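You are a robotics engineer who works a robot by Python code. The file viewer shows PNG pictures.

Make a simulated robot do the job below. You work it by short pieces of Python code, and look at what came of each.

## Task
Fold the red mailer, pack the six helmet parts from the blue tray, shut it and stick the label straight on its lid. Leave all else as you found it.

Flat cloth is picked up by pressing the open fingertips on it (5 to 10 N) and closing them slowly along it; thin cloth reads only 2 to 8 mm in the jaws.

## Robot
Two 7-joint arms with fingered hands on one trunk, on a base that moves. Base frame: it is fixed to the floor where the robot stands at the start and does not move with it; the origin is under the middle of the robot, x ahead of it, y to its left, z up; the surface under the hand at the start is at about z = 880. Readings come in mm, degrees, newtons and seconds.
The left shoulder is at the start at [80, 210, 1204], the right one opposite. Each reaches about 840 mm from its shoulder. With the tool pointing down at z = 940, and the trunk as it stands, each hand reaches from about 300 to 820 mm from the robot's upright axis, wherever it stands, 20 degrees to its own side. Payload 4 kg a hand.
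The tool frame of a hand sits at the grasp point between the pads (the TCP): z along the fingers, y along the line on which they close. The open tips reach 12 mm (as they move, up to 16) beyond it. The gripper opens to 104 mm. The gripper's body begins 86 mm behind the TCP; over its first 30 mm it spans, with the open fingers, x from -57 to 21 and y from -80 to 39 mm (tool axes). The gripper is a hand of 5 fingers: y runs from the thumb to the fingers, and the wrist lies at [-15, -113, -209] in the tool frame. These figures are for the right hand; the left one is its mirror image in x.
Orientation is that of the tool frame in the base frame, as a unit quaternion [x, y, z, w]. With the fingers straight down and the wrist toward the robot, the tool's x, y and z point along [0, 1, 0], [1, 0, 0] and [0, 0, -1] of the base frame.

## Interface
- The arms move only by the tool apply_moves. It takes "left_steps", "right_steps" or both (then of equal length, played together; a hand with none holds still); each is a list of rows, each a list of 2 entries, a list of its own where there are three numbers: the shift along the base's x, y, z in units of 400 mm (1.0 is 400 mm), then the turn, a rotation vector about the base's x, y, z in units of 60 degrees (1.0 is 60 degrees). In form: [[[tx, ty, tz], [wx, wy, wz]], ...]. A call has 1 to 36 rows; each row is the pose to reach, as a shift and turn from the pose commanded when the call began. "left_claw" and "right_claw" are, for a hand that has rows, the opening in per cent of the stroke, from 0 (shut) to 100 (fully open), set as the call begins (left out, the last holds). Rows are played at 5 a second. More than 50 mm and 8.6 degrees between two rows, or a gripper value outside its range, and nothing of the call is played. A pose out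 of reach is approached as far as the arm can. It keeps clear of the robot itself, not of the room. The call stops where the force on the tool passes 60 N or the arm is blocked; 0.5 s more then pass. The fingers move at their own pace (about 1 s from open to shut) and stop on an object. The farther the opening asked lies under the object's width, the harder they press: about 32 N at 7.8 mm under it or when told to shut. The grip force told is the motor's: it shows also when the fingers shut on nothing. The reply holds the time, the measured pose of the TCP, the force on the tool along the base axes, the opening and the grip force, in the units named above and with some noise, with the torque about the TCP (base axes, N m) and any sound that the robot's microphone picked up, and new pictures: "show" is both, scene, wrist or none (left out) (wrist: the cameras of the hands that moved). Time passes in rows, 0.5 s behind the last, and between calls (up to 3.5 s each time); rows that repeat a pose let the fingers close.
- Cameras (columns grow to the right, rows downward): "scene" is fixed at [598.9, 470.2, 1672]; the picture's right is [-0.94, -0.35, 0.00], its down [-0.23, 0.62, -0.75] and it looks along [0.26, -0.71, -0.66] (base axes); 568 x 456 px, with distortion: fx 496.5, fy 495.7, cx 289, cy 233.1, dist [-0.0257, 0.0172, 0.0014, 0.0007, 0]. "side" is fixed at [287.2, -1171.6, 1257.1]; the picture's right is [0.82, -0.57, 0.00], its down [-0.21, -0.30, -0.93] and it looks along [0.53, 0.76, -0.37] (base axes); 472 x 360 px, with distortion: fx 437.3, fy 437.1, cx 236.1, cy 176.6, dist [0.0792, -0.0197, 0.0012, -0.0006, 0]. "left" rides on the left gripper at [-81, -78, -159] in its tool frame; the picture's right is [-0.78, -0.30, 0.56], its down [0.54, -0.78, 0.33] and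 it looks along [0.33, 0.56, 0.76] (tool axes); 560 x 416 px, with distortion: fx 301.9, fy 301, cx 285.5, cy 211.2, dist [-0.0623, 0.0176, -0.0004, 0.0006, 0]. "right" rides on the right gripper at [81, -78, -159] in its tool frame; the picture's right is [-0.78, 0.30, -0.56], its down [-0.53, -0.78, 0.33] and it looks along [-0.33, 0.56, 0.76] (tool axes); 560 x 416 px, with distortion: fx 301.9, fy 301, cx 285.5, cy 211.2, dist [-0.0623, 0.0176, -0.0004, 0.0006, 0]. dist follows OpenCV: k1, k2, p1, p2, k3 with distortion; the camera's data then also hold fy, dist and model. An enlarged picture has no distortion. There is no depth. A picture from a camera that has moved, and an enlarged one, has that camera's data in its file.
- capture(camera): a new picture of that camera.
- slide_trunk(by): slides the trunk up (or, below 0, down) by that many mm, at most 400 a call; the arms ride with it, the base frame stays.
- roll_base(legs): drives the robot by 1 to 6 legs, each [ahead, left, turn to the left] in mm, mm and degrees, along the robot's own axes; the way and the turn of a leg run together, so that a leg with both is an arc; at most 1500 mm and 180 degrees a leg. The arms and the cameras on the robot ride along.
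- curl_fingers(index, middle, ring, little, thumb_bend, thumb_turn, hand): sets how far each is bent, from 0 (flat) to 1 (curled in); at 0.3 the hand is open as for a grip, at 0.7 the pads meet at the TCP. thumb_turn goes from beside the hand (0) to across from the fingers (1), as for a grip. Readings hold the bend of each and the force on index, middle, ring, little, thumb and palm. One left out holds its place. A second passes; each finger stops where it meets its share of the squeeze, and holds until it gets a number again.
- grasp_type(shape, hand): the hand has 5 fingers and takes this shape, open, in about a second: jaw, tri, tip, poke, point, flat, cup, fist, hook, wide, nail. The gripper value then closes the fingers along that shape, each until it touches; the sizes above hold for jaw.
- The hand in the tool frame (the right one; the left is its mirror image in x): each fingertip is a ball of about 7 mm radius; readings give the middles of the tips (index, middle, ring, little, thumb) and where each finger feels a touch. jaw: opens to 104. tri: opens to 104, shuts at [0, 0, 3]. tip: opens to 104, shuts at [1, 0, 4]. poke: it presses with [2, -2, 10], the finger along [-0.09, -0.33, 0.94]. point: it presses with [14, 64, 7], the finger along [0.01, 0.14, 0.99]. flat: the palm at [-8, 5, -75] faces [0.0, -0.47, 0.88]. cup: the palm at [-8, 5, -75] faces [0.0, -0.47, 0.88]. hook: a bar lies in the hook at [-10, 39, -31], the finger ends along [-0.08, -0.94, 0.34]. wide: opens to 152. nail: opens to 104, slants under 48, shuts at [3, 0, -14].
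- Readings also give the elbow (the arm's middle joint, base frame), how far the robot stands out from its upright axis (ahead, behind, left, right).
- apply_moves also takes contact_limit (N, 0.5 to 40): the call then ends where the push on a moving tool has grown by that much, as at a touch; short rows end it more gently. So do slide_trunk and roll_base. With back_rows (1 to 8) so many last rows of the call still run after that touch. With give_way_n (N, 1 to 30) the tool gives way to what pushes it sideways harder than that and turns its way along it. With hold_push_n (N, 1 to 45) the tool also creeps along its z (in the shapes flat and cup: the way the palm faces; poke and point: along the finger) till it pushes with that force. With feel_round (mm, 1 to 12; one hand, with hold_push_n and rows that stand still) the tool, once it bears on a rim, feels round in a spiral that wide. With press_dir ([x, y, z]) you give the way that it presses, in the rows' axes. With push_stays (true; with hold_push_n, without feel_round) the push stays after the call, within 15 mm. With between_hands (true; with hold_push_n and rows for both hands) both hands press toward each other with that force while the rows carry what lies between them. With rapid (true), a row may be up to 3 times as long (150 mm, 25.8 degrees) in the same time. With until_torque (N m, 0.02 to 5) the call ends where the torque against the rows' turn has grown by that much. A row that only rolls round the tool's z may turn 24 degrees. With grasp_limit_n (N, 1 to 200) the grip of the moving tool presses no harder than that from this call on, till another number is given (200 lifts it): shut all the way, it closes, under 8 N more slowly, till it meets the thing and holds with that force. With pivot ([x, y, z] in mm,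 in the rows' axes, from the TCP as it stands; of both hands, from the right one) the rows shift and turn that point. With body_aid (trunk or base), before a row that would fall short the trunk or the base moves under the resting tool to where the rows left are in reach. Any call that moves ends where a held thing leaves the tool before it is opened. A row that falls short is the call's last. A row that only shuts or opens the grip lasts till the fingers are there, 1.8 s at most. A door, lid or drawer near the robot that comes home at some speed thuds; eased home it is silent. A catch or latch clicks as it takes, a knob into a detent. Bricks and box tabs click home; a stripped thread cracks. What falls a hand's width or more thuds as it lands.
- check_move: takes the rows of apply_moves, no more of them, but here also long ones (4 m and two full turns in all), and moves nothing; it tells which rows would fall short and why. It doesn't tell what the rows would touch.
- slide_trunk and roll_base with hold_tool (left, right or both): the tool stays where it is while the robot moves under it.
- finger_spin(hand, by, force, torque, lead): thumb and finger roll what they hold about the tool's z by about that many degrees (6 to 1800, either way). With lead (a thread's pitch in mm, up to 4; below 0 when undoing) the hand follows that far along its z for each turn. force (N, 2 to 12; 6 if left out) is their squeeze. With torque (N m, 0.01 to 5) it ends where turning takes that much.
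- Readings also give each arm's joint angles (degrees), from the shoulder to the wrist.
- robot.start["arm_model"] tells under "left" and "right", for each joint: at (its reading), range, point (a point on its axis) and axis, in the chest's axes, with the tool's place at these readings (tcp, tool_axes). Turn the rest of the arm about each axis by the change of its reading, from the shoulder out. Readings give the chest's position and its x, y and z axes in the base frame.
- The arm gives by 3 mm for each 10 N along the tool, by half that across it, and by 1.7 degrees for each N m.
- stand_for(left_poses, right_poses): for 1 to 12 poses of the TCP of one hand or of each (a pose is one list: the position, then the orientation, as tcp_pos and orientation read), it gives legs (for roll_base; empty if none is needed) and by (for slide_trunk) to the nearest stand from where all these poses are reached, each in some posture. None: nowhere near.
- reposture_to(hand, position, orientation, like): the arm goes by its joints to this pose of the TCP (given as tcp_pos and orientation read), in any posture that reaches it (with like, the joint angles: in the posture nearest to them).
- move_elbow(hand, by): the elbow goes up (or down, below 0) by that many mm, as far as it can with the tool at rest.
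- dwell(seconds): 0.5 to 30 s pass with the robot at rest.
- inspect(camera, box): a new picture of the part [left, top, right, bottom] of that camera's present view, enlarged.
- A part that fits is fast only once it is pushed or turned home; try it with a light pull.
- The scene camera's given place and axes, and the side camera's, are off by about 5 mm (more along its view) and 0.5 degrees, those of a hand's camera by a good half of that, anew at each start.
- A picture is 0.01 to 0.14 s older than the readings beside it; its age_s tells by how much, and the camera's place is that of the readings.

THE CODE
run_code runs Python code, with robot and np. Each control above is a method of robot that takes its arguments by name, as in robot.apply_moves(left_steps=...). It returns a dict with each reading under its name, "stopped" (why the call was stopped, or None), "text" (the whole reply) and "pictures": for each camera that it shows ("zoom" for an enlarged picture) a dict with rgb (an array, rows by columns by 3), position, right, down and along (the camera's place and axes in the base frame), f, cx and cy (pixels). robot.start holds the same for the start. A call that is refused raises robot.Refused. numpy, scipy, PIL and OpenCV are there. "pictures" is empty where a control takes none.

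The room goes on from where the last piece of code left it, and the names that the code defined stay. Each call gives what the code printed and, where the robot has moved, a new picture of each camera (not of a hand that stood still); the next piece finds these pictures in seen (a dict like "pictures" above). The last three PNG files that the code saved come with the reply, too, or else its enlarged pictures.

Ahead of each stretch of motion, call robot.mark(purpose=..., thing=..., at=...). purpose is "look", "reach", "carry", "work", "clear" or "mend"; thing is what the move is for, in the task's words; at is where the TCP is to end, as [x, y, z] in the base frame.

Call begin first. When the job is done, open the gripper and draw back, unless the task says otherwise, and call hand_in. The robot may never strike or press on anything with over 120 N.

Request:
begin()

```text
The code runs in /workdir/runs/start0.
time: 0.0
left_tcp_pos: [477.8, 125.4, 1010.0]
left_orientation: [0.707, 0.707, -0.002, 0.0]
left_ft_force: [0.4, 0.2, -0.4]
left_wrist_torque: [0.02, 0.01, 0.0]
left_finger_gap: 103.4
left_grasp_force: 0.0
left_shape: jaw
left_bend: [0.3, 0.3, 0.3, 0.3, 0.3, 0.97]
left_finger forces: [0.1, 0.0, 0.0, 0.0, 0.0, 0.0]
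left_fingertips: [[-6.2, 58.9, 2.9], [11.5, 58.8, 3.7], [27.9, 59.8, 0.4], [43.5, 56.6, -18.6], [0.9, -59.2, 1.8]]
left_joint angles: [-9.3, 35.8, -5.2, 114.8, -6.2, -114.3, 10.1]
left_elbow: [238.2, 187.0, 947.7]
right_tcp_pos: [454.7, -321.7, 1043.6]
right_orientation: [0.708, 0.706, -0.001, 0.0]
right_ft_force: [-0.2, 0.2, -0.2]
right_wrist_torque: [-0.01, -0.03, -0.02]
right_finger_gap: 103.7
right_grasp_force: 0.0
right_shape: jaw
right_bend: [0.3, 0.3, 0.3, 0.3, 0.3, 0.97]
right_finger forces: [0.1, 0.0, 0.0, 0.0, 0.0, 0.0]
right_fingertips: [[6.0, 58.4, 2.9], [-11.0, 59.1, 3.7], [-28.3, 59.1, -0.1], [-42.9, 56.7, -18.5], [0.9, -59.3, 1.7]]
right_joint angles: [45.9, 45.7, -23.6, 114.2, 34.2, -115.2, 2.9]
right_elbow: [214.4, -365.2, 981.3]
trunk travel left (down, up): [-579.0, 261.0]
robot x, y, heading: [3.7, -1.6, 0.3]
stands out: [553.0, 270.0, 283.0, 428.0]
chest position: [3.4, -1.0, 1204.0]
chest axes: [[1.0, 0.0, -0.0024], [0.0, 1.0, 0.0007], [0.0024, -0.0007, 1.0]]
at 0 s; pictures: scene, right, left, side
```

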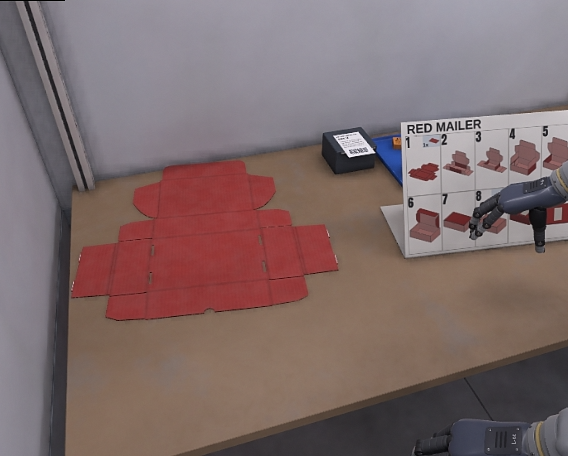

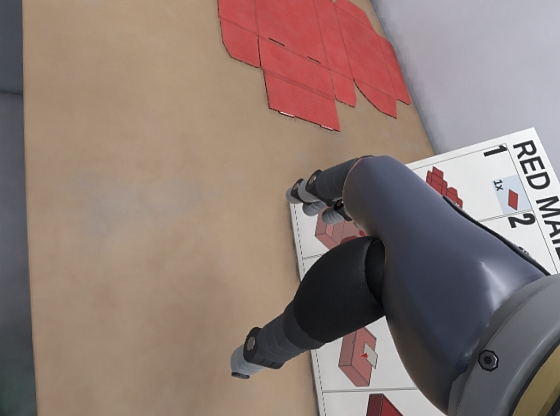

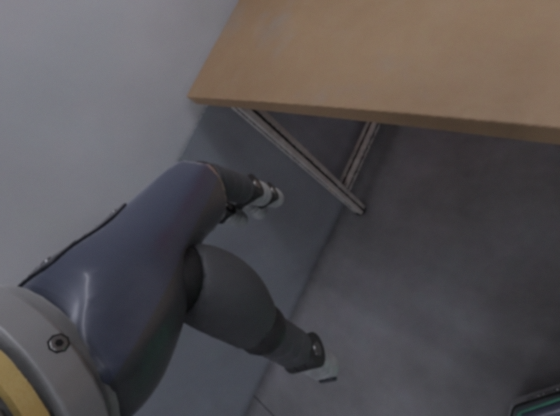

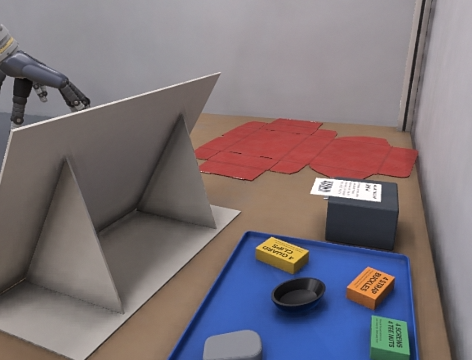

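```python
print(robot.start.keys())
for k,v in robot.start['pictures'].items():
    print(k,{a:(b if a!='rgb' else b.shape) for a,b in v.items()})
print(robot.start['arm_model'])
r=robot.inspect(camera='scene',box=[398,105,568,265])
r=robot.inspect(camera='scene',box=[60,140,350,340])
r=robot.inspect(camera='side',box=[160,160,472,360])
```

```text
dict_keys(['stopped', 'text', 'time', 'left_tcp_pos', 'left_orientation', 'left_ft_force', 'left_wrist_torque', 'left_finger_gap', 'left_grasp_force', 'left_shape', 'left_bend', 'left_finger forces', 'left_fingertips', 'left_joint angles', 'left_elbow', 'right_tcp_pos', 'right_orientation', 'right_ft_force', 'right_wrist_torque', 'right_finger_gap', 'right_grasp_force', 'right_shape', 'right_bend', 'right_finger forces', 'right_fingertips', 'right_joint angles', 'right_elbow', 'trunk travel left (down, up)', 'robot x, y, heading', 'stands out', 'chest position', 'chest axes', 'pictures', 'arm_model'])
scene {'position': array([ 598.9,  470.2, 1672. ]), 'right': array([-0.9381, -0.3464,  0.    ]), 'down': array([-0.2282,  0.6181, -0.7523]), 'along': array([ 0.2606, -0.7057, -0.6589]), 'f': 496.5, 'cx': 289.0, 'cy': 233.1, 'fy': 495.7, 'dist': array([-0.0257,  0.0172,  0.0014,  0.0007,  0.    ]), 'model': 'radial', 'age_s': 0.027, 'rgb': (456, 568, 3)}
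right {'position': array([ 377.8, -240.6, 1203.1]), 'right': array([ 0.2975, -0.7764,  0.5556]), 'down': array([-0.7772, -0.5349, -0.3315]), 'along': array([ 0.5546, -0.3332, -0.7625]), 'f': 301.9, 'cx': 285.5, 'cy': 211.2, 'fy': 301.0, 'dist': array([-0.0623,  0.0176, -0.0004,  0.0006,  0.    ]), 'model': 'radial', 'age_s': 0.019, 'rgb': (416, 560, 3)}
left {'position': array([ 400.2,   45.4, 1168.1]), 'right': array([-0.2959, -0.7756, -0.5575]), 'down': array([-0.7774,  0.5347, -0.3313]), 'along': array([ 0.5551,  0.3354, -0.7612]), 'f': 301.9, 'cx': 285.5, 'cy': 211.2, 'fy': 301.0, 'dist': array([-0.0623,  0.0176, -0.0004,  0.0006,  0.    ]), 'model': 'radial', 'age_s': 0.043, 'rgb': (416, 560, 3)}
side {'position': array([  287.2, -1171.6,  1257.1]), 'right': array([ 0.8224, -0.5689,  0.    ]), 'down': array([-0.2096, -0.303 , -0.9296]), 'along': array([ 0.5289,  0.7646, -0.3684]), 'f': 437.3, 'cx': 236.1, 'cy': 176.6, 'fy': 437.1, 'dist': array([ 0.0792, -0.0197,  0.0012, -0.0006,  0.    ]), 'model': 'radial', 'age_s': 0.024, 'rgb': (360, 472, 3)}
{'left': {'at': [-9.31, 35.84, -5.18, 114.8, -6.2, -114.3, 10.09], 'range': [[-107.0, 107.0], [-66.0, 124.0], [-147.0, 147.0], [2.0, 147.0], [-164.0, 164.0], [-115.0, 115.0], [-172.0, 172.0]], 'point': [[76.9, 210.9, 70.1], [77.1, 210.9, 0.1], [129.3, 202.3, -72.7], [235.4, 186.7, -254.3], [263.0, 175.0, -161.0], [358.0, 142.5, 16.6], [400.4, 142.5, -39.1]], 'axis': [[-0.0024, 0.0007, 1.0], [-0.1617, -0.9868, 0.0003], [-0.5798, 0.0953, 0.8092], [-0.2332, -0.971, -0.0527], [-0.4655, 0.1591, -0.8706], [-0.1396, -0.9846, -0.1052], [-0.6049, 0.0007, 0.7963]], 'slides': [False, False, False, False, False, False, False], 'tcp': [472.3, 127.3, -192.1], 'tool_axes': [[0.0001, 1.0, -0.0008], [1.0, -0.0001, 0.0039], [0.0039, -0.0008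, -1.0]]}, 'right': {'at': [45.94, 45.73, -23.6, 114.16, 34.18, -115.19, 2.87], 'range': [[-107.0, 107.0], [-66.0, 124.0], [-147.0, 147.0], [2.0, 147.0], [-164.0, 164.0], [-115.0, 115.0], [-172.0, 172.0]], 'point': [[76.9, -209.1, 70.4], [77.1, -209.1, 0.4], [122.1, -255.5, -62.2], [212.4, -360.0, -221.7], [241.7, -344.7, -129.3], [336.0, -335.4, 51.3], [378.3, -335.4, -4.5]], 'axis': [[0.0024, -0.0007, -1.0], [-0.7186, -0.6954, -0.0012], [0.4996, -0.5151, -0.6965], [-0.4648, -0.8379, 0.2862], [0.4625, 0.0459, 0.8855], [0.0396, -0.9987, 0.0311], [0.6047, -0.0008, -0.7964]], 'slides': [False, False, False, False, False, False, False], 'tcp': [450.2, -320.6, -157.5], 'tool_axes': [[0.0003, 1.0, -0.0008], [1.0, -0.0003, 0.0037], [0.0037, -0.0008, -1.0]]}}
at 0 s; pictures: 002_zoom.png, 003_zoom.png, 004_zoom.png
```

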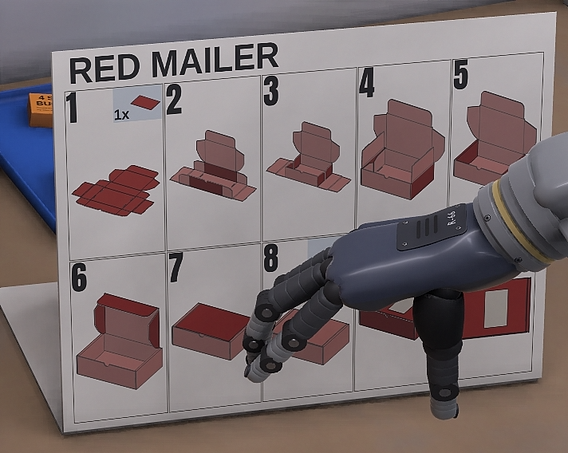

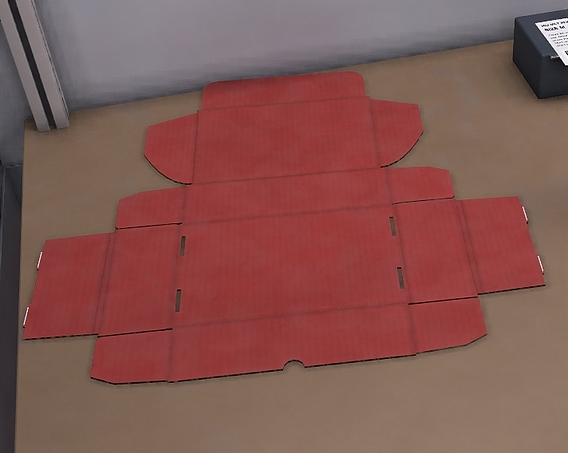

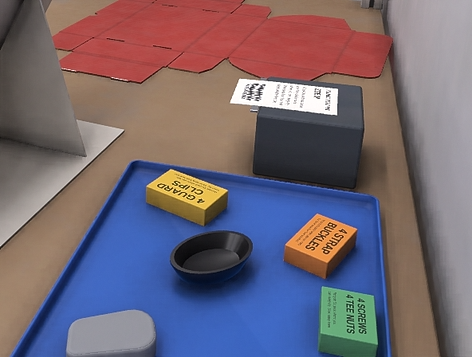

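```python
r=robot.inspect(camera='scene',box=[404,130,488,200])
r=robot.inspect(camera='scene',box=[484,120,568,190])
r=robot.inspect(camera='scene',box=[404,185,488,255])
```

```text
at 0 s; pictures: 005_zoom.png, 006_zoom.png, 007_zoom.png
```

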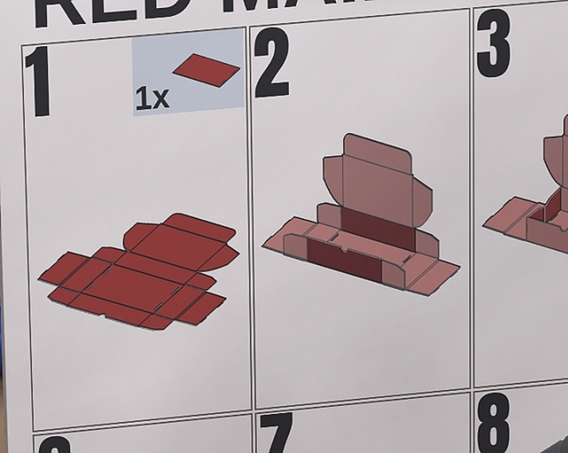

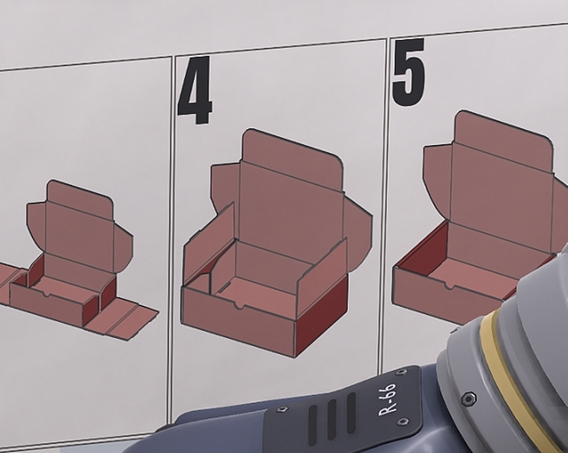

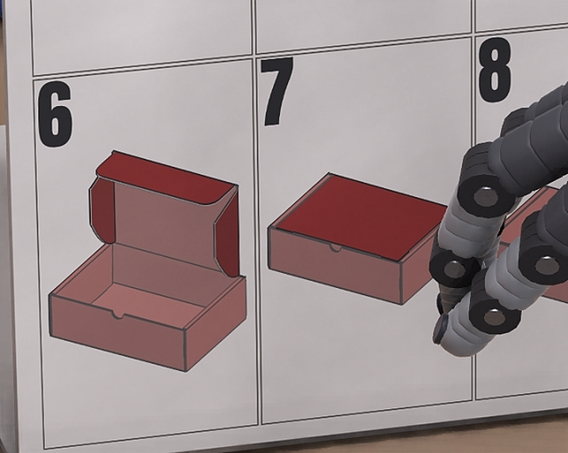

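```python
r=robot.inspect(camera='scene',box=[484,180,568,250])
r=robot.inspect(camera='right',box=[300,280,450,416])
r=robot.inspect(camera='scene',box=[315,115,405,190])
```

```text
at 0 s; pictures: 008_zoom.png, 009_zoom.png, 010_zoom.png
```

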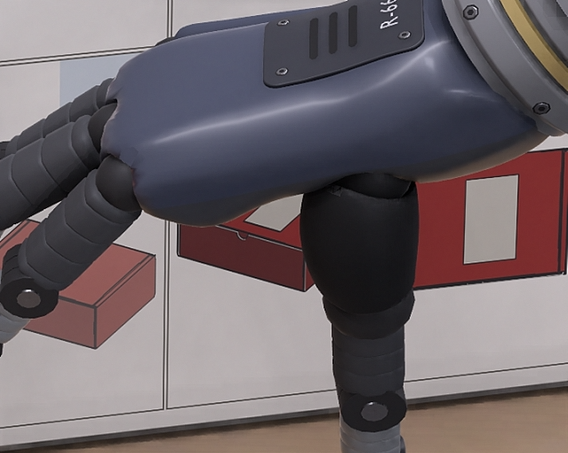

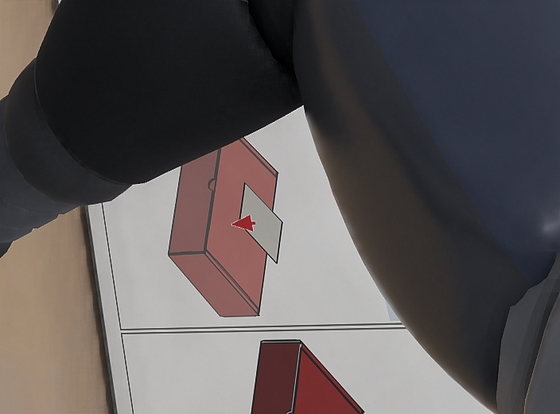

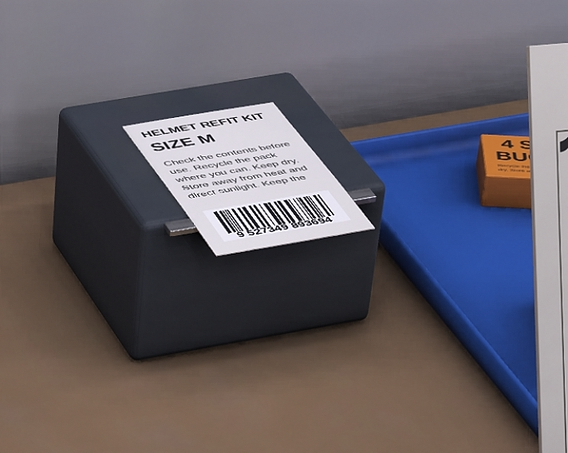

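```python
import cv2
from PIL import Image, ImageDraw
from scipy.spatial.transform import Rotation as Rot
np.set_printoptions(precision=1,suppress=True,linewidth=150)
def K_of(p):
    return np.array([[p['f'],0,p['cx']],[0,p.get('fy',p['f']),p['cy']],[0,0,1.]]), np.array(p.get('dist',np.zeros(5)),float)
def Rc(p): return np.array([p['right'],p['down'],p['along']],float)
def ray(p,u,v):
    K,d=K_of(p)
    n=cv2.undistortPoints(np.array([[[u,v]]],float),K,d)[0,0]
    r=Rc(p).T@np.array([n[0],n[1],1.]); return r/np.linalg.norm(r)
def bp(p,u,v,z=880):
    r=ray(p,u,v); o=np.array(p['position'],float); return o+r*(z-o[2])/r[2]
def proj(p,X):
    X=np.atleast_2d(np.array(X,float)); K,d=K_of(p)
    c=(X-p['position'])@Rc(p).T
    uv,_=cv2.projectPoints(c.reshape(-1,1,3),np.zeros(3),np.zeros(3),K,d)
    return uv.reshape(-1,2)
def tri(obs):
    A=np.zeros((3,3));b=np.zeros(3)
    for p,u,v in obs:
        r=ray(p,u,v);M=np.eye(3)-np.outer(r,r);A+=M;b+=M@np.array(p['position'],float)
    X=np.linalg.solve(A,b)
    res=[np.linalg.norm(np.cross(X-p['position'],ray(p,u,v))) for p,u,v in obs]
    return X,np.array(res)
def ortho(p,x0,x1,y0,y1,z=880,s=1.0,grid=100):
    # picture: right = +x, down = -y
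    xs=np.arange(x0,x1,1/s); ys=np.arange(y1,y0,-1/s)
    XX,YY=np.meshgrid(xs,ys); P=np.c_[XX.ravel(),YY.ravel(),np.full(XX.size,z)]
    uv=proj(p,P).astype(np.float32)
    c=(P-p['position'])@Rc(p).T
    bad=(c[:,2]<=0)|(np.hypot(c[:,0],c[:,1])>1.3*c[:,2])
    uv[bad]=-1000
    im=cv2.remap(np.ascontiguousarray(p['rgb']),uv[:,0].reshape(XX.shape),uv[:,1].reshape(XX.shape),cv2.INTER_CUBIC)
    im=np.ascontiguousarray(im)
    if grid:
        for x in range(int(np.ceil(x0/grid)*grid),int(x1),grid):
            u=int((x-x0)*s); cv2.line(im,(u,0),(u,im.shape[0]),(0,255,0),1); cv2.putText(im,str(x),(u+2,12),0,0.4,(255,255,0),1)
        for y in range(int(np.ceil(y0/grid)*grid),int(y1),grid):
            v=int((y1-y)*s); cv2.line(im,(0,v),(im.shape[1],v),(0,255,0),1); cv2.putText(im,str(y),(2,v-2),0,0.4,(255,255,0),1)
    return im
def save(im,name): Image.fromarray(im).save(name)
S0=robot.start['pictures']
save(ortho(S0['scene'],100,1500,-1200,400,s=0.6),'o1.png')
save(ortho(S0['side'],100,1500,-1200,400,s=0.6),'o2.png')
save(ortho(S0['right'],100,1500,-1200,400,s=0.6),'o3.png')
```

```text
at 0 s; pictures: o1.png, o2.png, o3.png
```

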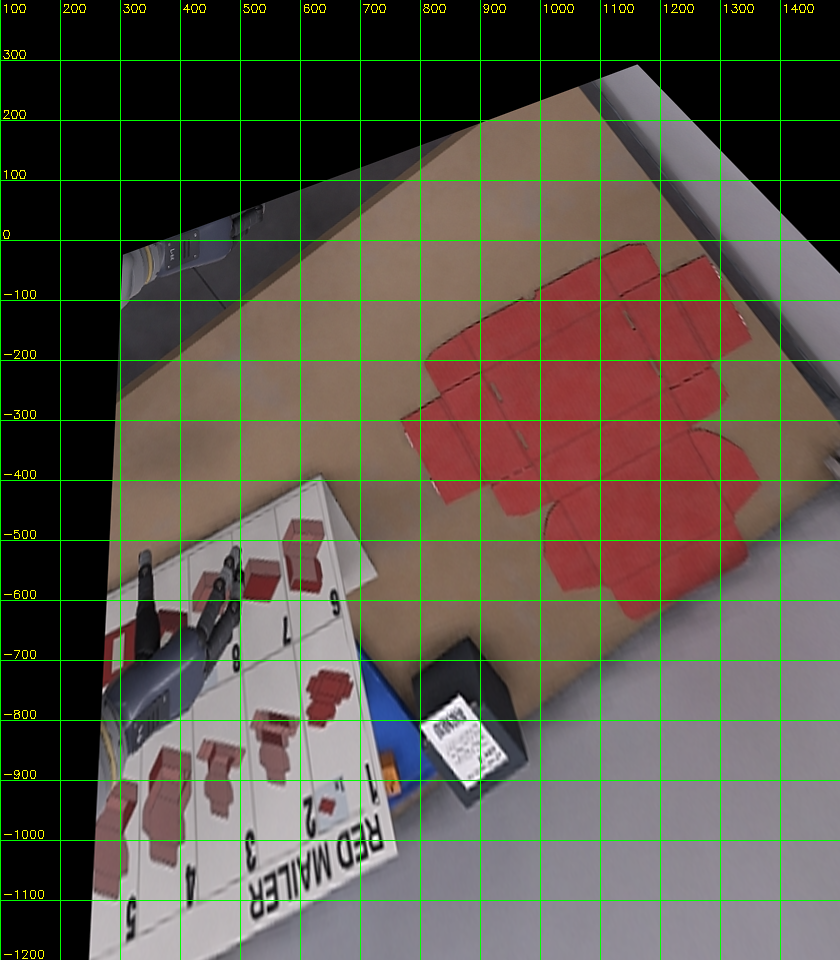

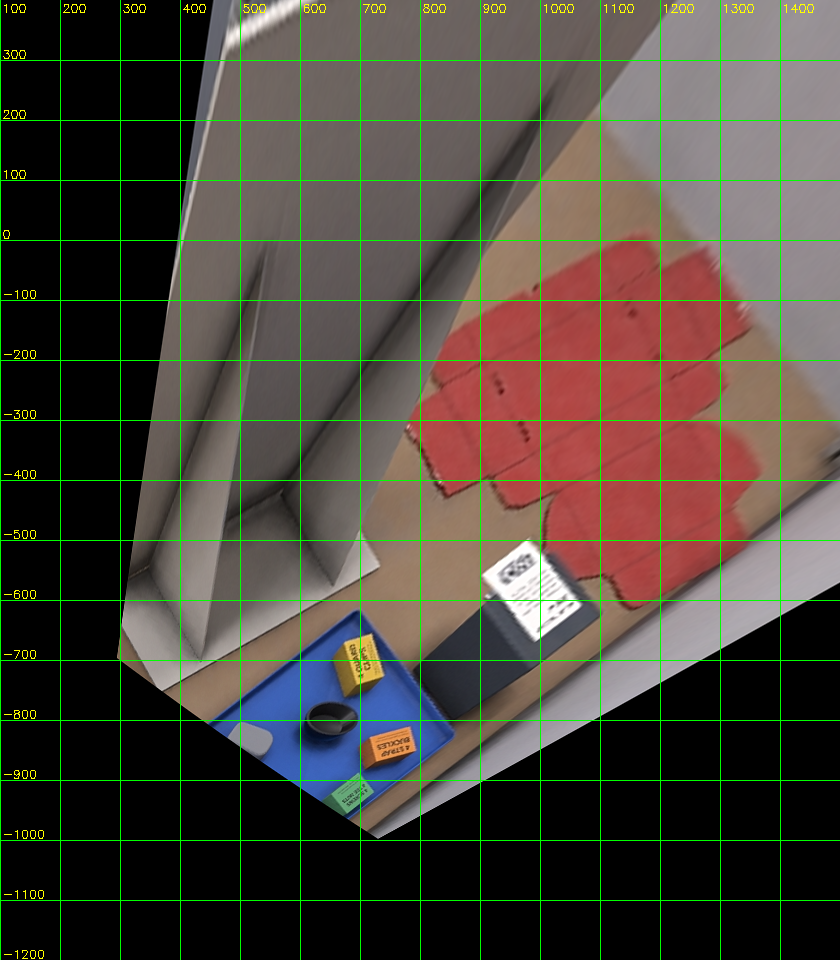

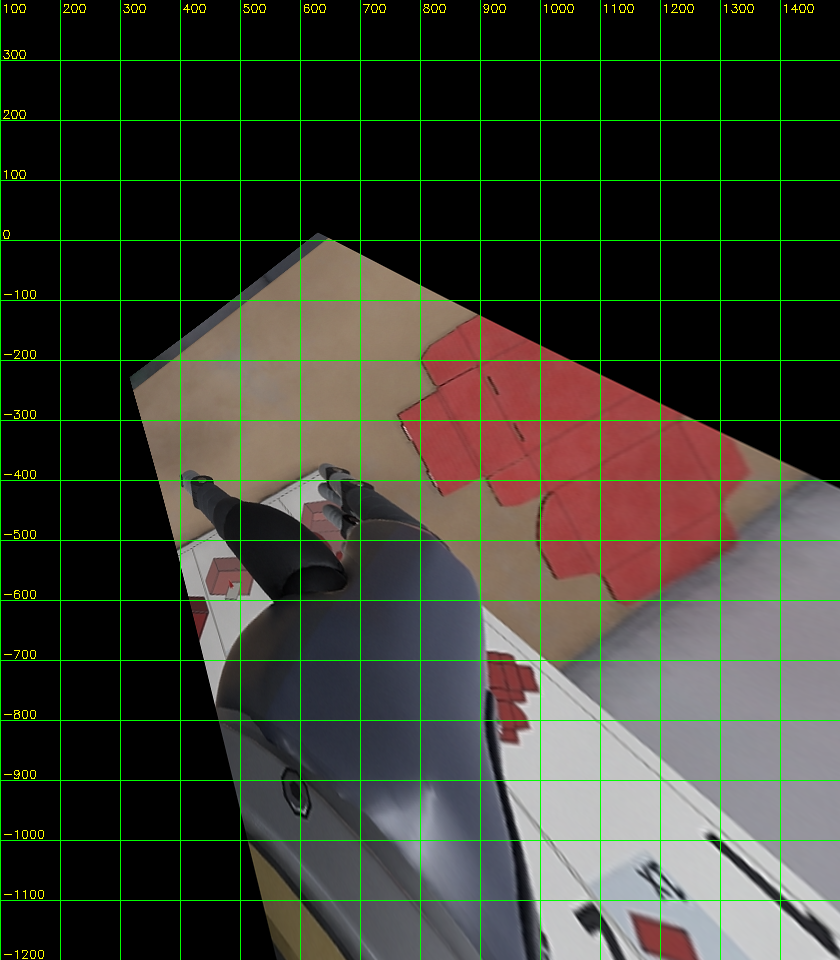

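```python
z1=robot.inspect(camera='scene',box=[60,200,200,330])['pictures']['zoom']
z2=robot.inspect(camera='scene',box=[210,200,350,330])['pictures']['zoom']
z3=robot.inspect(camera='scene',box=[125,150,285,250])['pictures']['zoom']
for z in (z1,z2,z3): print({a:(b if a!='rgb' else b.shape) for a,b in z.items()})
sc=S0['scene'];L=S0['left'];Rr=S0['right'];sd=S0['side']
for nm,p,pts in [('scene front edge',sc,[(182,453),(400,392),(566,341)]),('scene left edge',sc,[(66,450),(69,300),(72,192)]),('scene back',sc,[(95,182),(300,146),(560,110)]),
 ('left cam',L,[(188,97),(559,127),(240,0)]),('right cam',Rr,[(23,0),(28,200),(36,410)])]:
    print(nm,[bp(p,*q) for q in pts])
print('wall foot',[bp(L,u,v,0) for u,v in [(245,403),(330,250),(365,180)]])
```

```text
{'position': array([ 598.9,  470.2, 1672. ]), 'right': array([-0.9, -0.3,  0. ]), 'down': array([-0.2,  0.6, -0.8]), 'along': array([ 0.3, -0.7, -0.7]), 'f': 1718.1, 'cx': 836.7, 'cy': 115.8, 'age_s': 0.027, 'rgb': (453, 568, 3)}
{'position': array([ 598.9,  470.2, 1672. ]), 'right': array([-0.9, -0.3,  0. ]), 'down': array([-0.2,  0.6, -0.8]), 'along': array([ 0.3, -0.7, -0.7]), 'f': 1726.9, 'cx': 315.4, 'cy': 115.3, 'age_s': 0.027, 'rgb': (453, 568, 3)}
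{'position': array([ 598.9,  470.2, 1672. ]), 'right': array([-0.9, -0.3,  0. ]), 'down': array([-0.2,  0.6, -0.8]), 'along': array([ 0.3, -0.7, -0.7]), 'f': 1754.8, 'cx': 582.0, 'cy': 344.4, 'age_s': 0.027, 'rgb': (453, 568, 3)}
scene front edge [array([887.6, 186.9, 880. ]), array([578.9, -44.2, 880. ]), array([ 295.5, -265.8,  880. ])]
scene left edge [array([1066.7,  248.6,  880. ]), array([1273.2,  -16.8,  880. ]), array([1518.5, -334. ,  880. ])]
scene back [array([1488.8, -394.1,  880. ]), array([1020. , -766.5,  880. ]), array([  266.1, -1299.3,   880. ])]
left cam [array([1008.3,  290.8,  880. ]), array([521.6, -88.6, 880. ]), array([1169.3,   91.7,  880. ])]
right cam [array([647.1,   3.5, 880. ]), array([ 461. , -142.6,  880. ]), array([ 323.9, -246.9,  880. ])]
wall foot [array([ 513.9, 1072.1,    0. ]), array([941.8, 427.5,   0. ]), array([1145.5,  145.1,    0. ])]
at 0 s; pictures: 011_zoom.png, 012_zoom.png, 013_zoom.png
```

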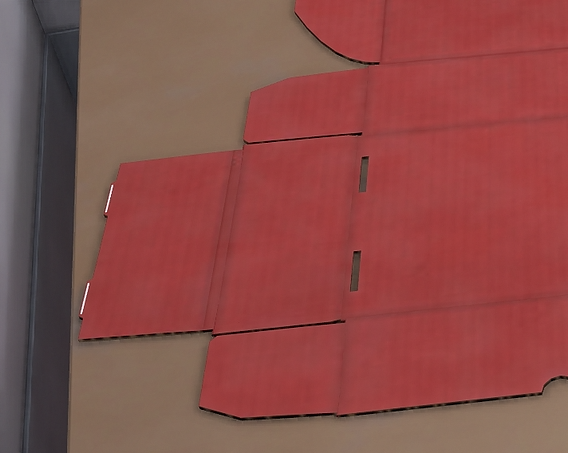

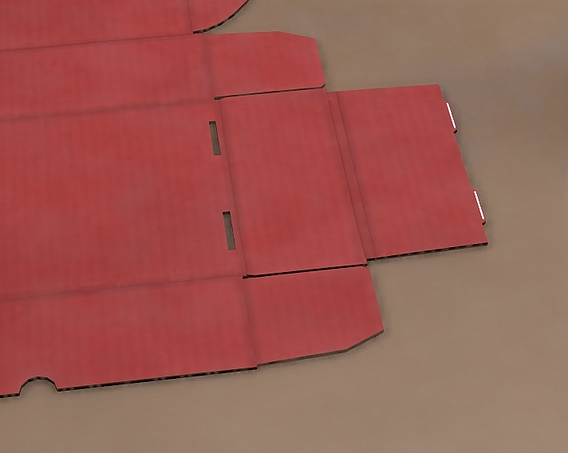

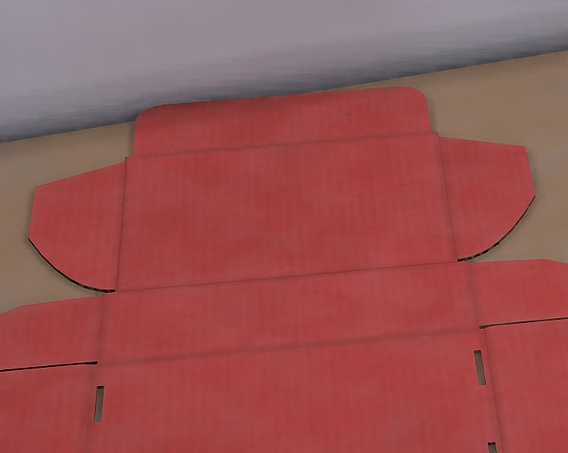

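```python
th=np.radians(-52.4)
TX=np.array([np.cos(th),np.sin(th),0]);TY=np.array([-np.sin(th),np.cos(th),0]);TO=np.array([1015.,288,0])
RT=np.c_[TX,TY,[0,0,1]]
def T2B(p): return np.array(p,float)@RT.T+TO
def B2T(p): return (np.array(p,float)-TO)@RT
def orthoF(ps,f2b,a0,a1,b0,b1,z,s=1.0,grid=50):
    # picture: up = +a (ahead), left = +b
    if isinstance(ps,dict): ps=[ps]
    bs=b1-np.arange(int((b1-b0)*s))/s; as_=a1-np.arange(int((a1-a0)*s))/s
    BB,AA=np.meshgrid(bs,as_); P=f2b(np.c_[AA.ravel(),BB.ravel(),np.full(AA.size,z)])
    out=np.zeros(AA.shape+(3,),np.uint8)
    for p in ps:
        uv=proj(p,P).astype(np.float32); c=(P-p['position'])@Rc(p).T
        h,w=p['rgb'].shape[:2]
        ok=(c[:,2]>0)&(np.hypot(c[:,0],c[:,1])<1.3*c[:,2])&(uv[:,0]>1)&(uv[:,0]<w-2)&(uv[:,1]>1)&(uv[:,1]<h-2)
        uv[~ok]=-100
        im=cv2.remap(np.ascontiguousarray(p['rgb']),uv[:,0].reshape(AA.shape),uv[:,1].reshape(AA.shape),cv2.INTER_CUBIC)
        m=ok.reshape(AA.shape); out[m]=im[m]
    if grid:
        ov=out.copy()
        for a in range(int(np.ceil(a0/grid)*grid),int(a1)+1,grid):
            v=int(round((a1-a)*s)); cv2.line(ov,(0,v),(out.shape[1],v),(0,255,0),1); cv2.putText(out,str(a),(2,v-2),0,0.4,(255,255,0),1);cv2.putText(ov,str(a),(2,v-2),0,0.4,(255,255,0),1)
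        for b in range(int(np.ceil(b0/grid)*grid),int(b1)+1,grid):
            u=int(round((b1-b)*s)); cv2.line(ov,(u,0),(u,out.shape[0]),(0,255,0),1); cv2.putText(out,str(b),(u+2,12),0,0.4,(255,255,0),1);cv2.putText(ov,str(b),(u+2,12),0,0.4,(255,255,0),1)
        out=cv2.addWeighted(out,0.7,ov,0.3,0)
    return out
Z=[]
for x in (65,155,245):
    for y in (155,210,260):
        Z.append(robot.inspect(camera='scene',box=[x,y,x+100,y+80])['pictures']['zoom'])
save(orthoF([sc]+Z,T2B,-100,900,-1000,150,880,s=0.9,grid=100),'o1.png')
save(orthoF([sd],T2B,0,900,-1400,0,880,s=0.75,grid=100),'o2.png')
im=orthoF([sc]+Z,T2B,220,830,-660,20,883,s=1.7,grid=50);save(im,'o3.png')
```

```text
at 0 s; pictures: o1.png, o2.png, o3.png
```

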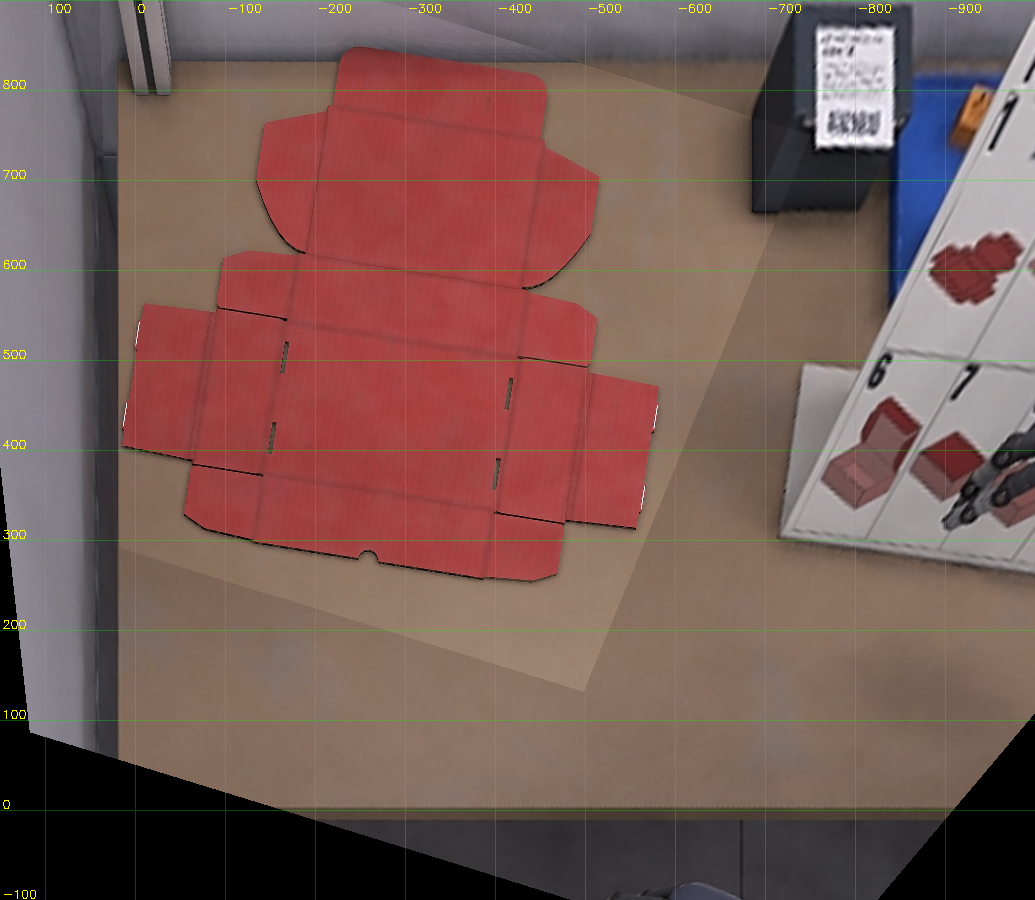

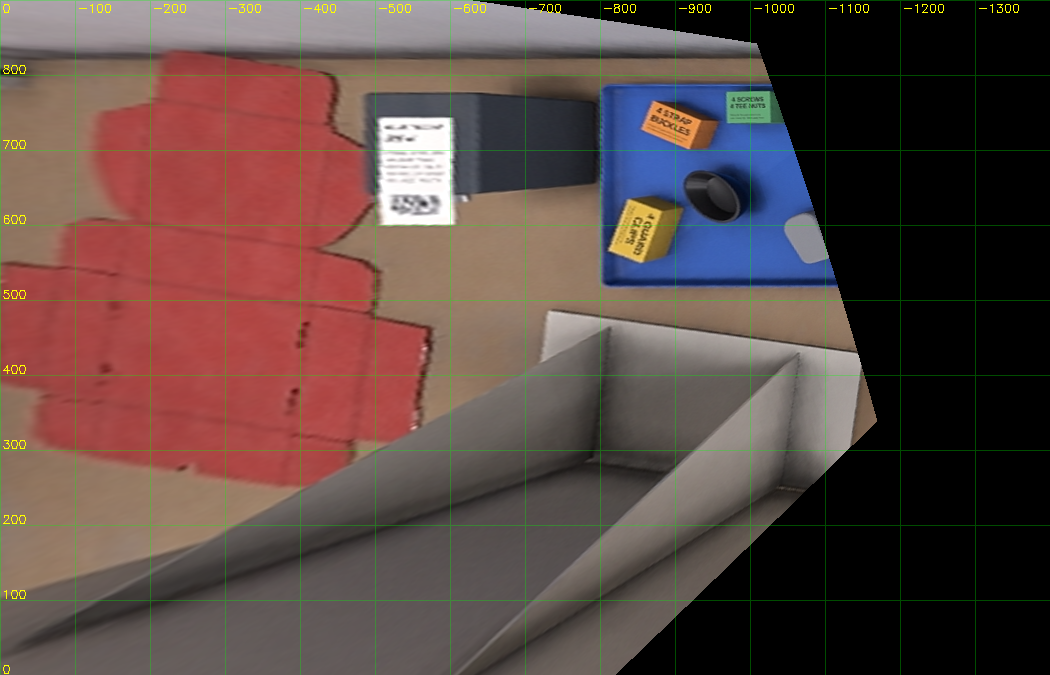

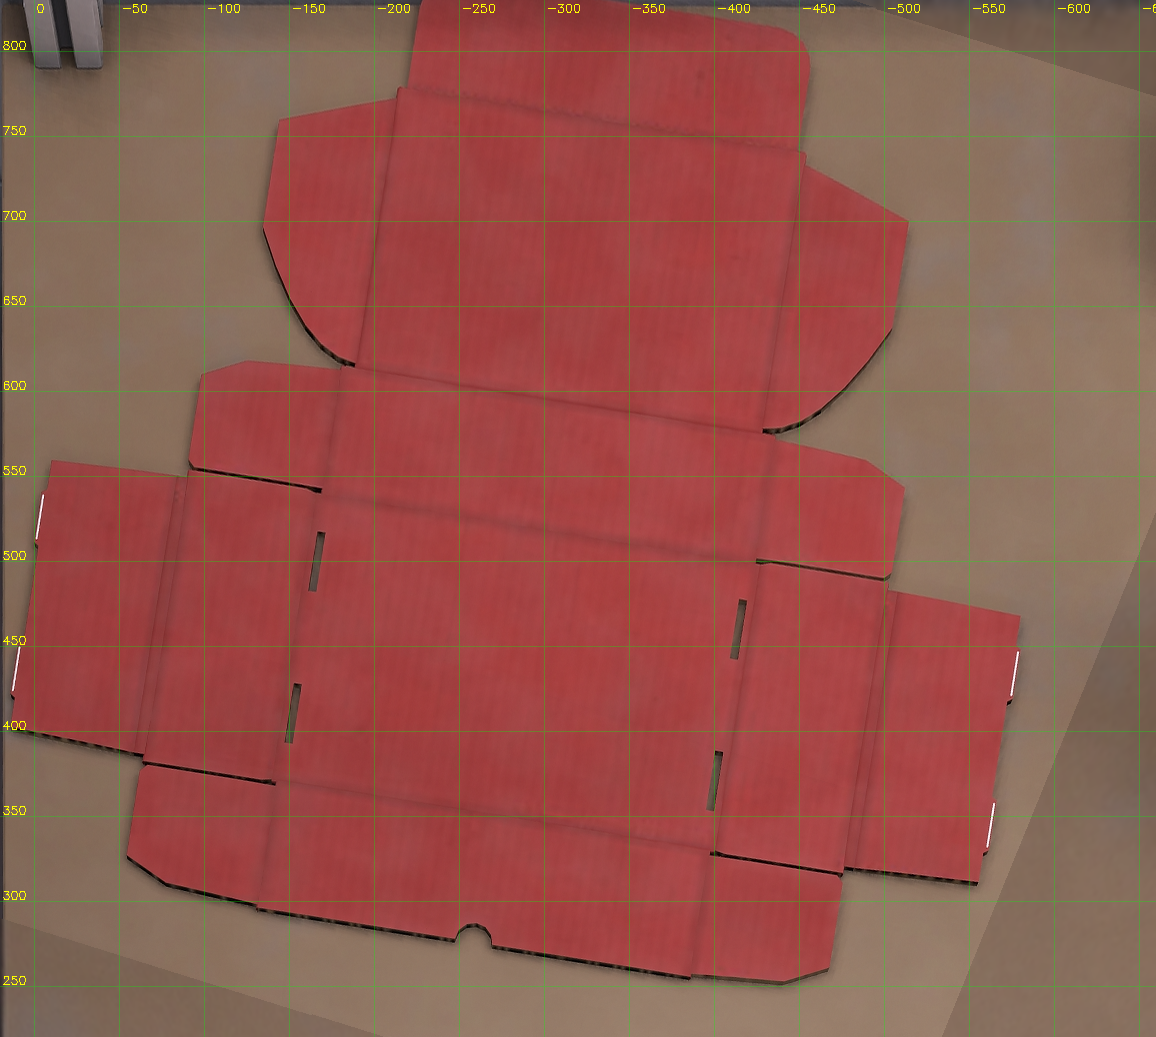

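```python
zs1=robot.inspect(camera='side',box=[190,120,290,195])['pictures']['zoom']
zs2=robot.inspect(camera='side',box=[300,115,425,195])['pictures']['zoom']
zr1=robot.inspect(camera='right',box=[210,30,350,140])['pictures']['zoom']
```

```text
at 0 s; pictures: 023_zoom.png, 024_zoom.png, 025_zoom.png
```

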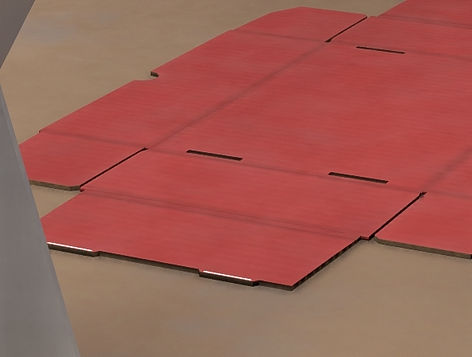

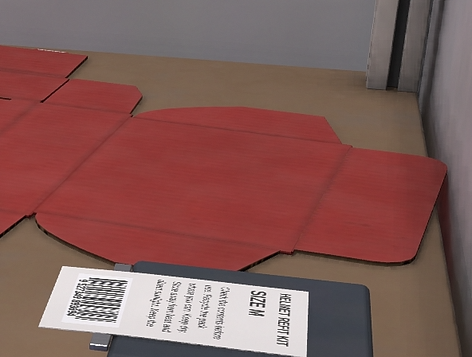

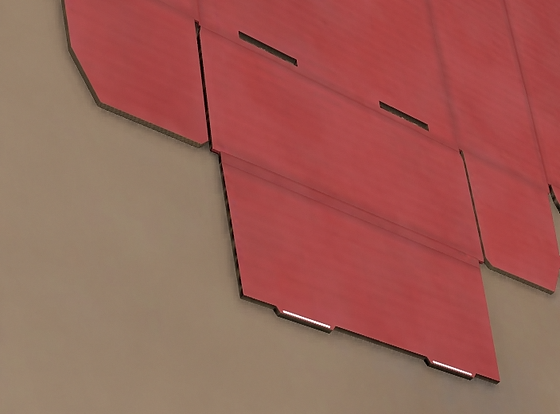

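```python
za=robot.inspect(camera='scene',box=[65,240,160,325])['pictures']['zoom']
zb=robot.inspect(camera='scene',box=[250,220,345,310])['pictures']['zoom']
zc=robot.inspect(camera='scene',box=[140,270,235,330])['pictures']['zoom']
```

```text
at 0 s; pictures: 026_zoom.png, 027_zoom.png, 028_zoom.png
```

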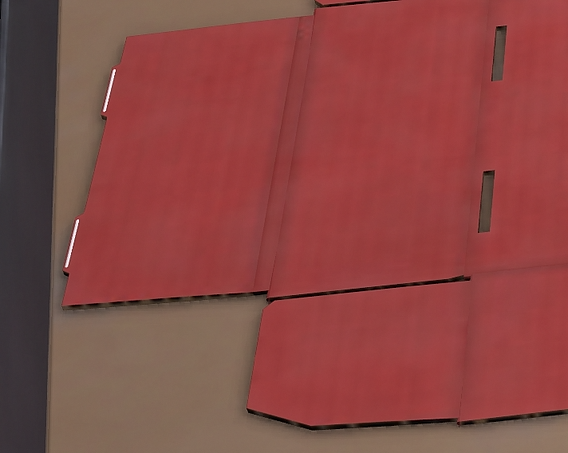

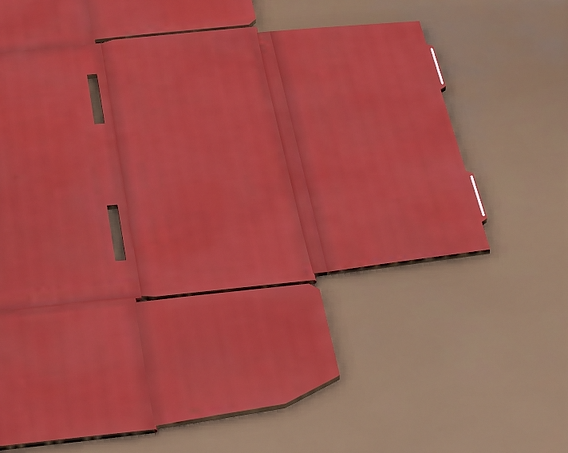

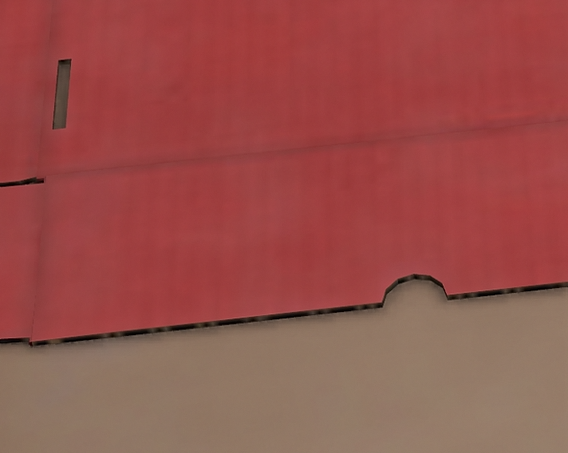

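```python
def pT(u,v): return np.array([830-v/1.7,20-u/1.7])
sl=np.array([pT(317,562),pT(293,713),pT(738,629),pT(714,781)])
print(sl, sl.mean(0))
d=(sl[0]+sl[1]-sl[2]-sl[3])/2; ang=np.degrees(np.arctan2(-d[0],d[1])); print(ang,np.linalg.norm(d))
def mkframe(cT,angT):
    a=np.radians(angT); R=RT@np.array([[np.cos(a),-np.sin(a),0],[np.sin(a),np.cos(a),0],[0,0,1]])
    o=T2B([cT[0],cT[1],0])
    return (lambda p: np.array(p,float)@R.T+o),(lambda p:(np.array(p,float)-o)@R),R
M2B,B2M,RM=mkframe(sl.mean(0),ang)
save(orthoF([sc]+Z,M2B,-175,175,-10,310,883,s=3,grid=20),'o1.png')
save(orthoF([sc]+Z,M2B,-175,175,-310,10,883,s=3,grid=20),'o2.png')
save(orthoF([sc]+Z,M2B,140,420,-220,220,883,s=2.5,grid=20),'o3.png')
```

```text
[[ 499.4 -166.5]
 [ 410.6 -152.4]
 [ 460.  -414.1]
 [ 370.6 -400. ]] [ 435.1 -283.2]
-9.108853597178873 250.80993368957746
at 0 s; pictures: o1.png, o2.png, o3.png
```

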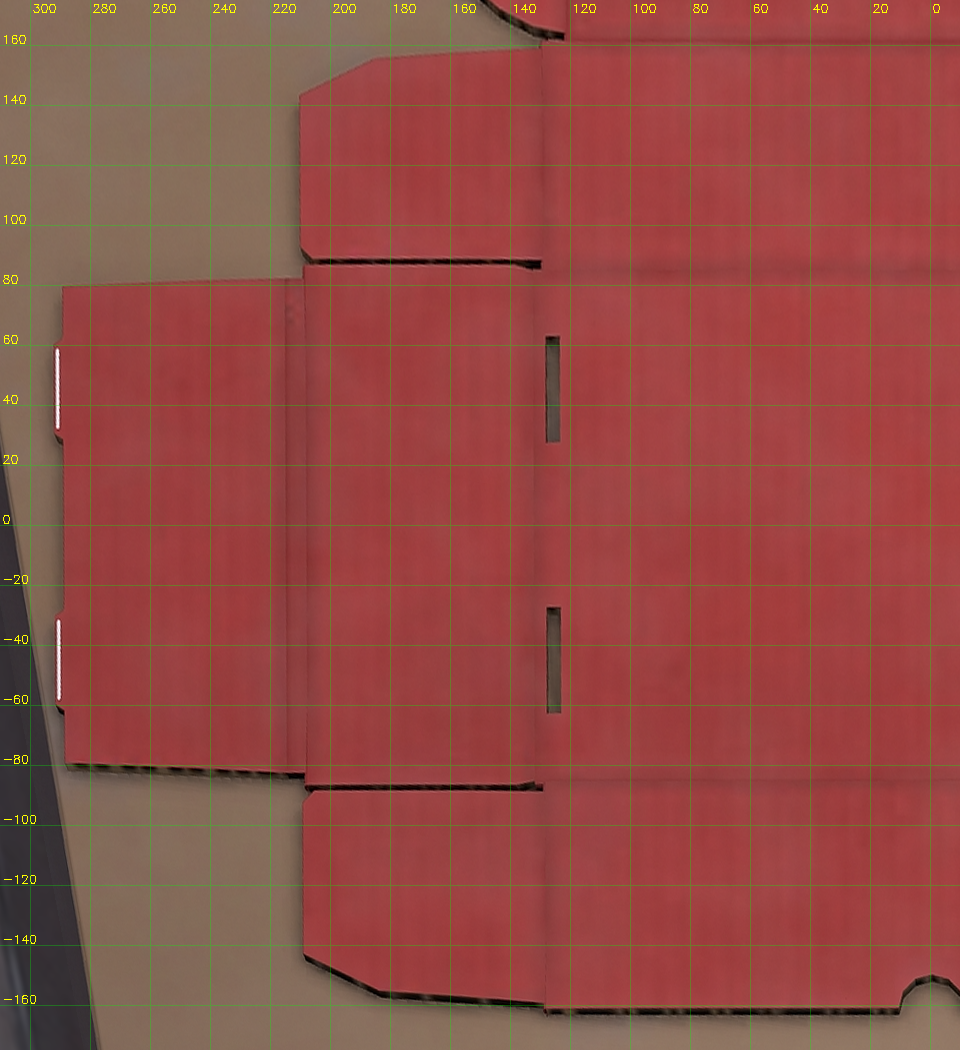

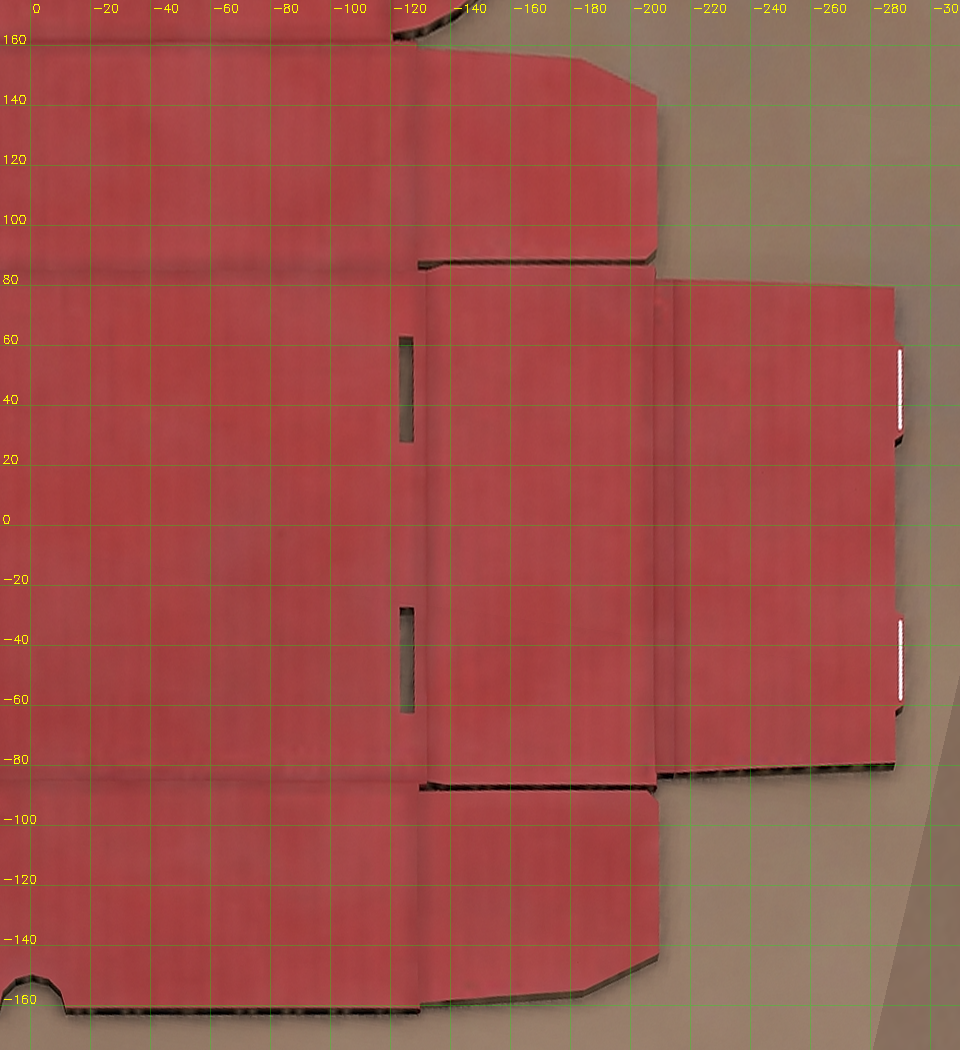

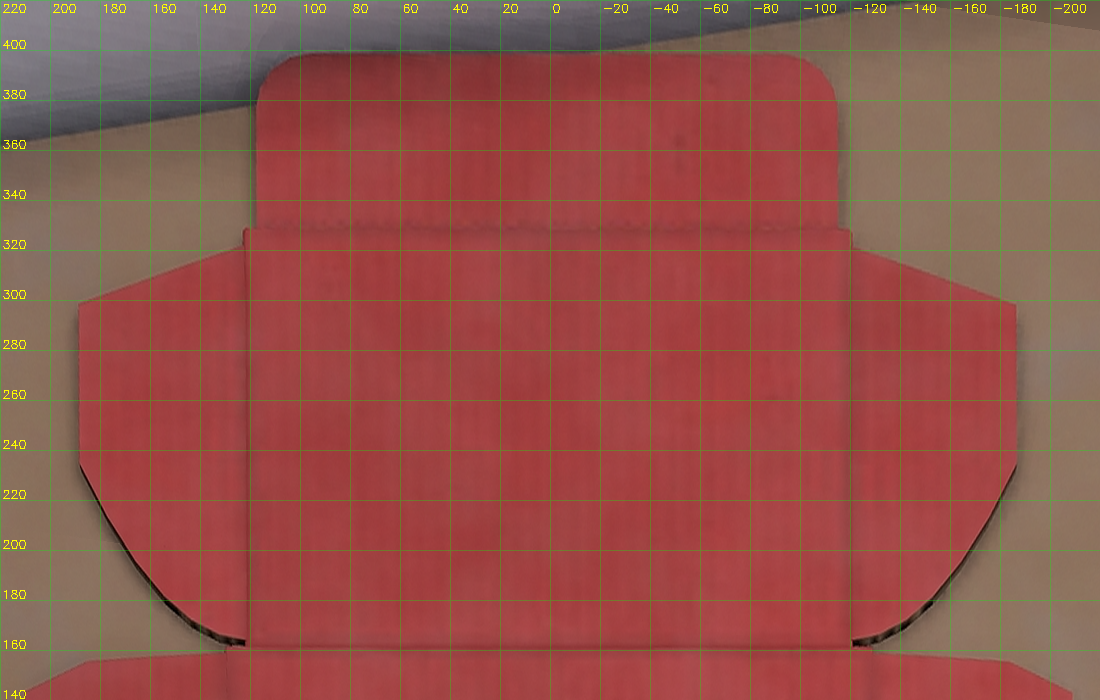

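```python
a=robot.inspect(camera='left',box=[440,326,560,416])['pictures']['zoom']
print('thing', [B2T(bp(L,535,400,z)) for z in (0,100,300)],[bp(L,535,400,z) for z in (0,100,300)])
b=robot.inspect(camera='scene',box=[400,330,568,456])['pictures']['zoom']
im=np.clip((L['rgb']/255.)**0.6*300,0,255).astype(np.uint8)
save(cv2.resize(im,None,fx=2,fy=2,interpolation=cv2.INTER_CUBIC),'o1.png')
save(np.vstack([cv2.resize(a['rgb'],(568,420)),b['rgb']]),'o2.png')
im=np.clip((sc['rgb']/255.)**0.7*280,0,255).astype(np.uint8)
save(cv2.resize(im,None,fx=2,fy=2,interpolation=cv2.INTER_CUBIC),'o3.png')
```

```text
thing [array([-296.9, -763.6,    0. ]), array([-287.2, -752.6,  100. ]), array([-267.7, -730.6,  300. ])] [array([228.9,  57.4,   0. ]), array([243.5,  56.4, 100. ]), array([272.9,  54.3, 300. ])]
at 0 s; pictures: o1.png, o2.png, o3.png
```

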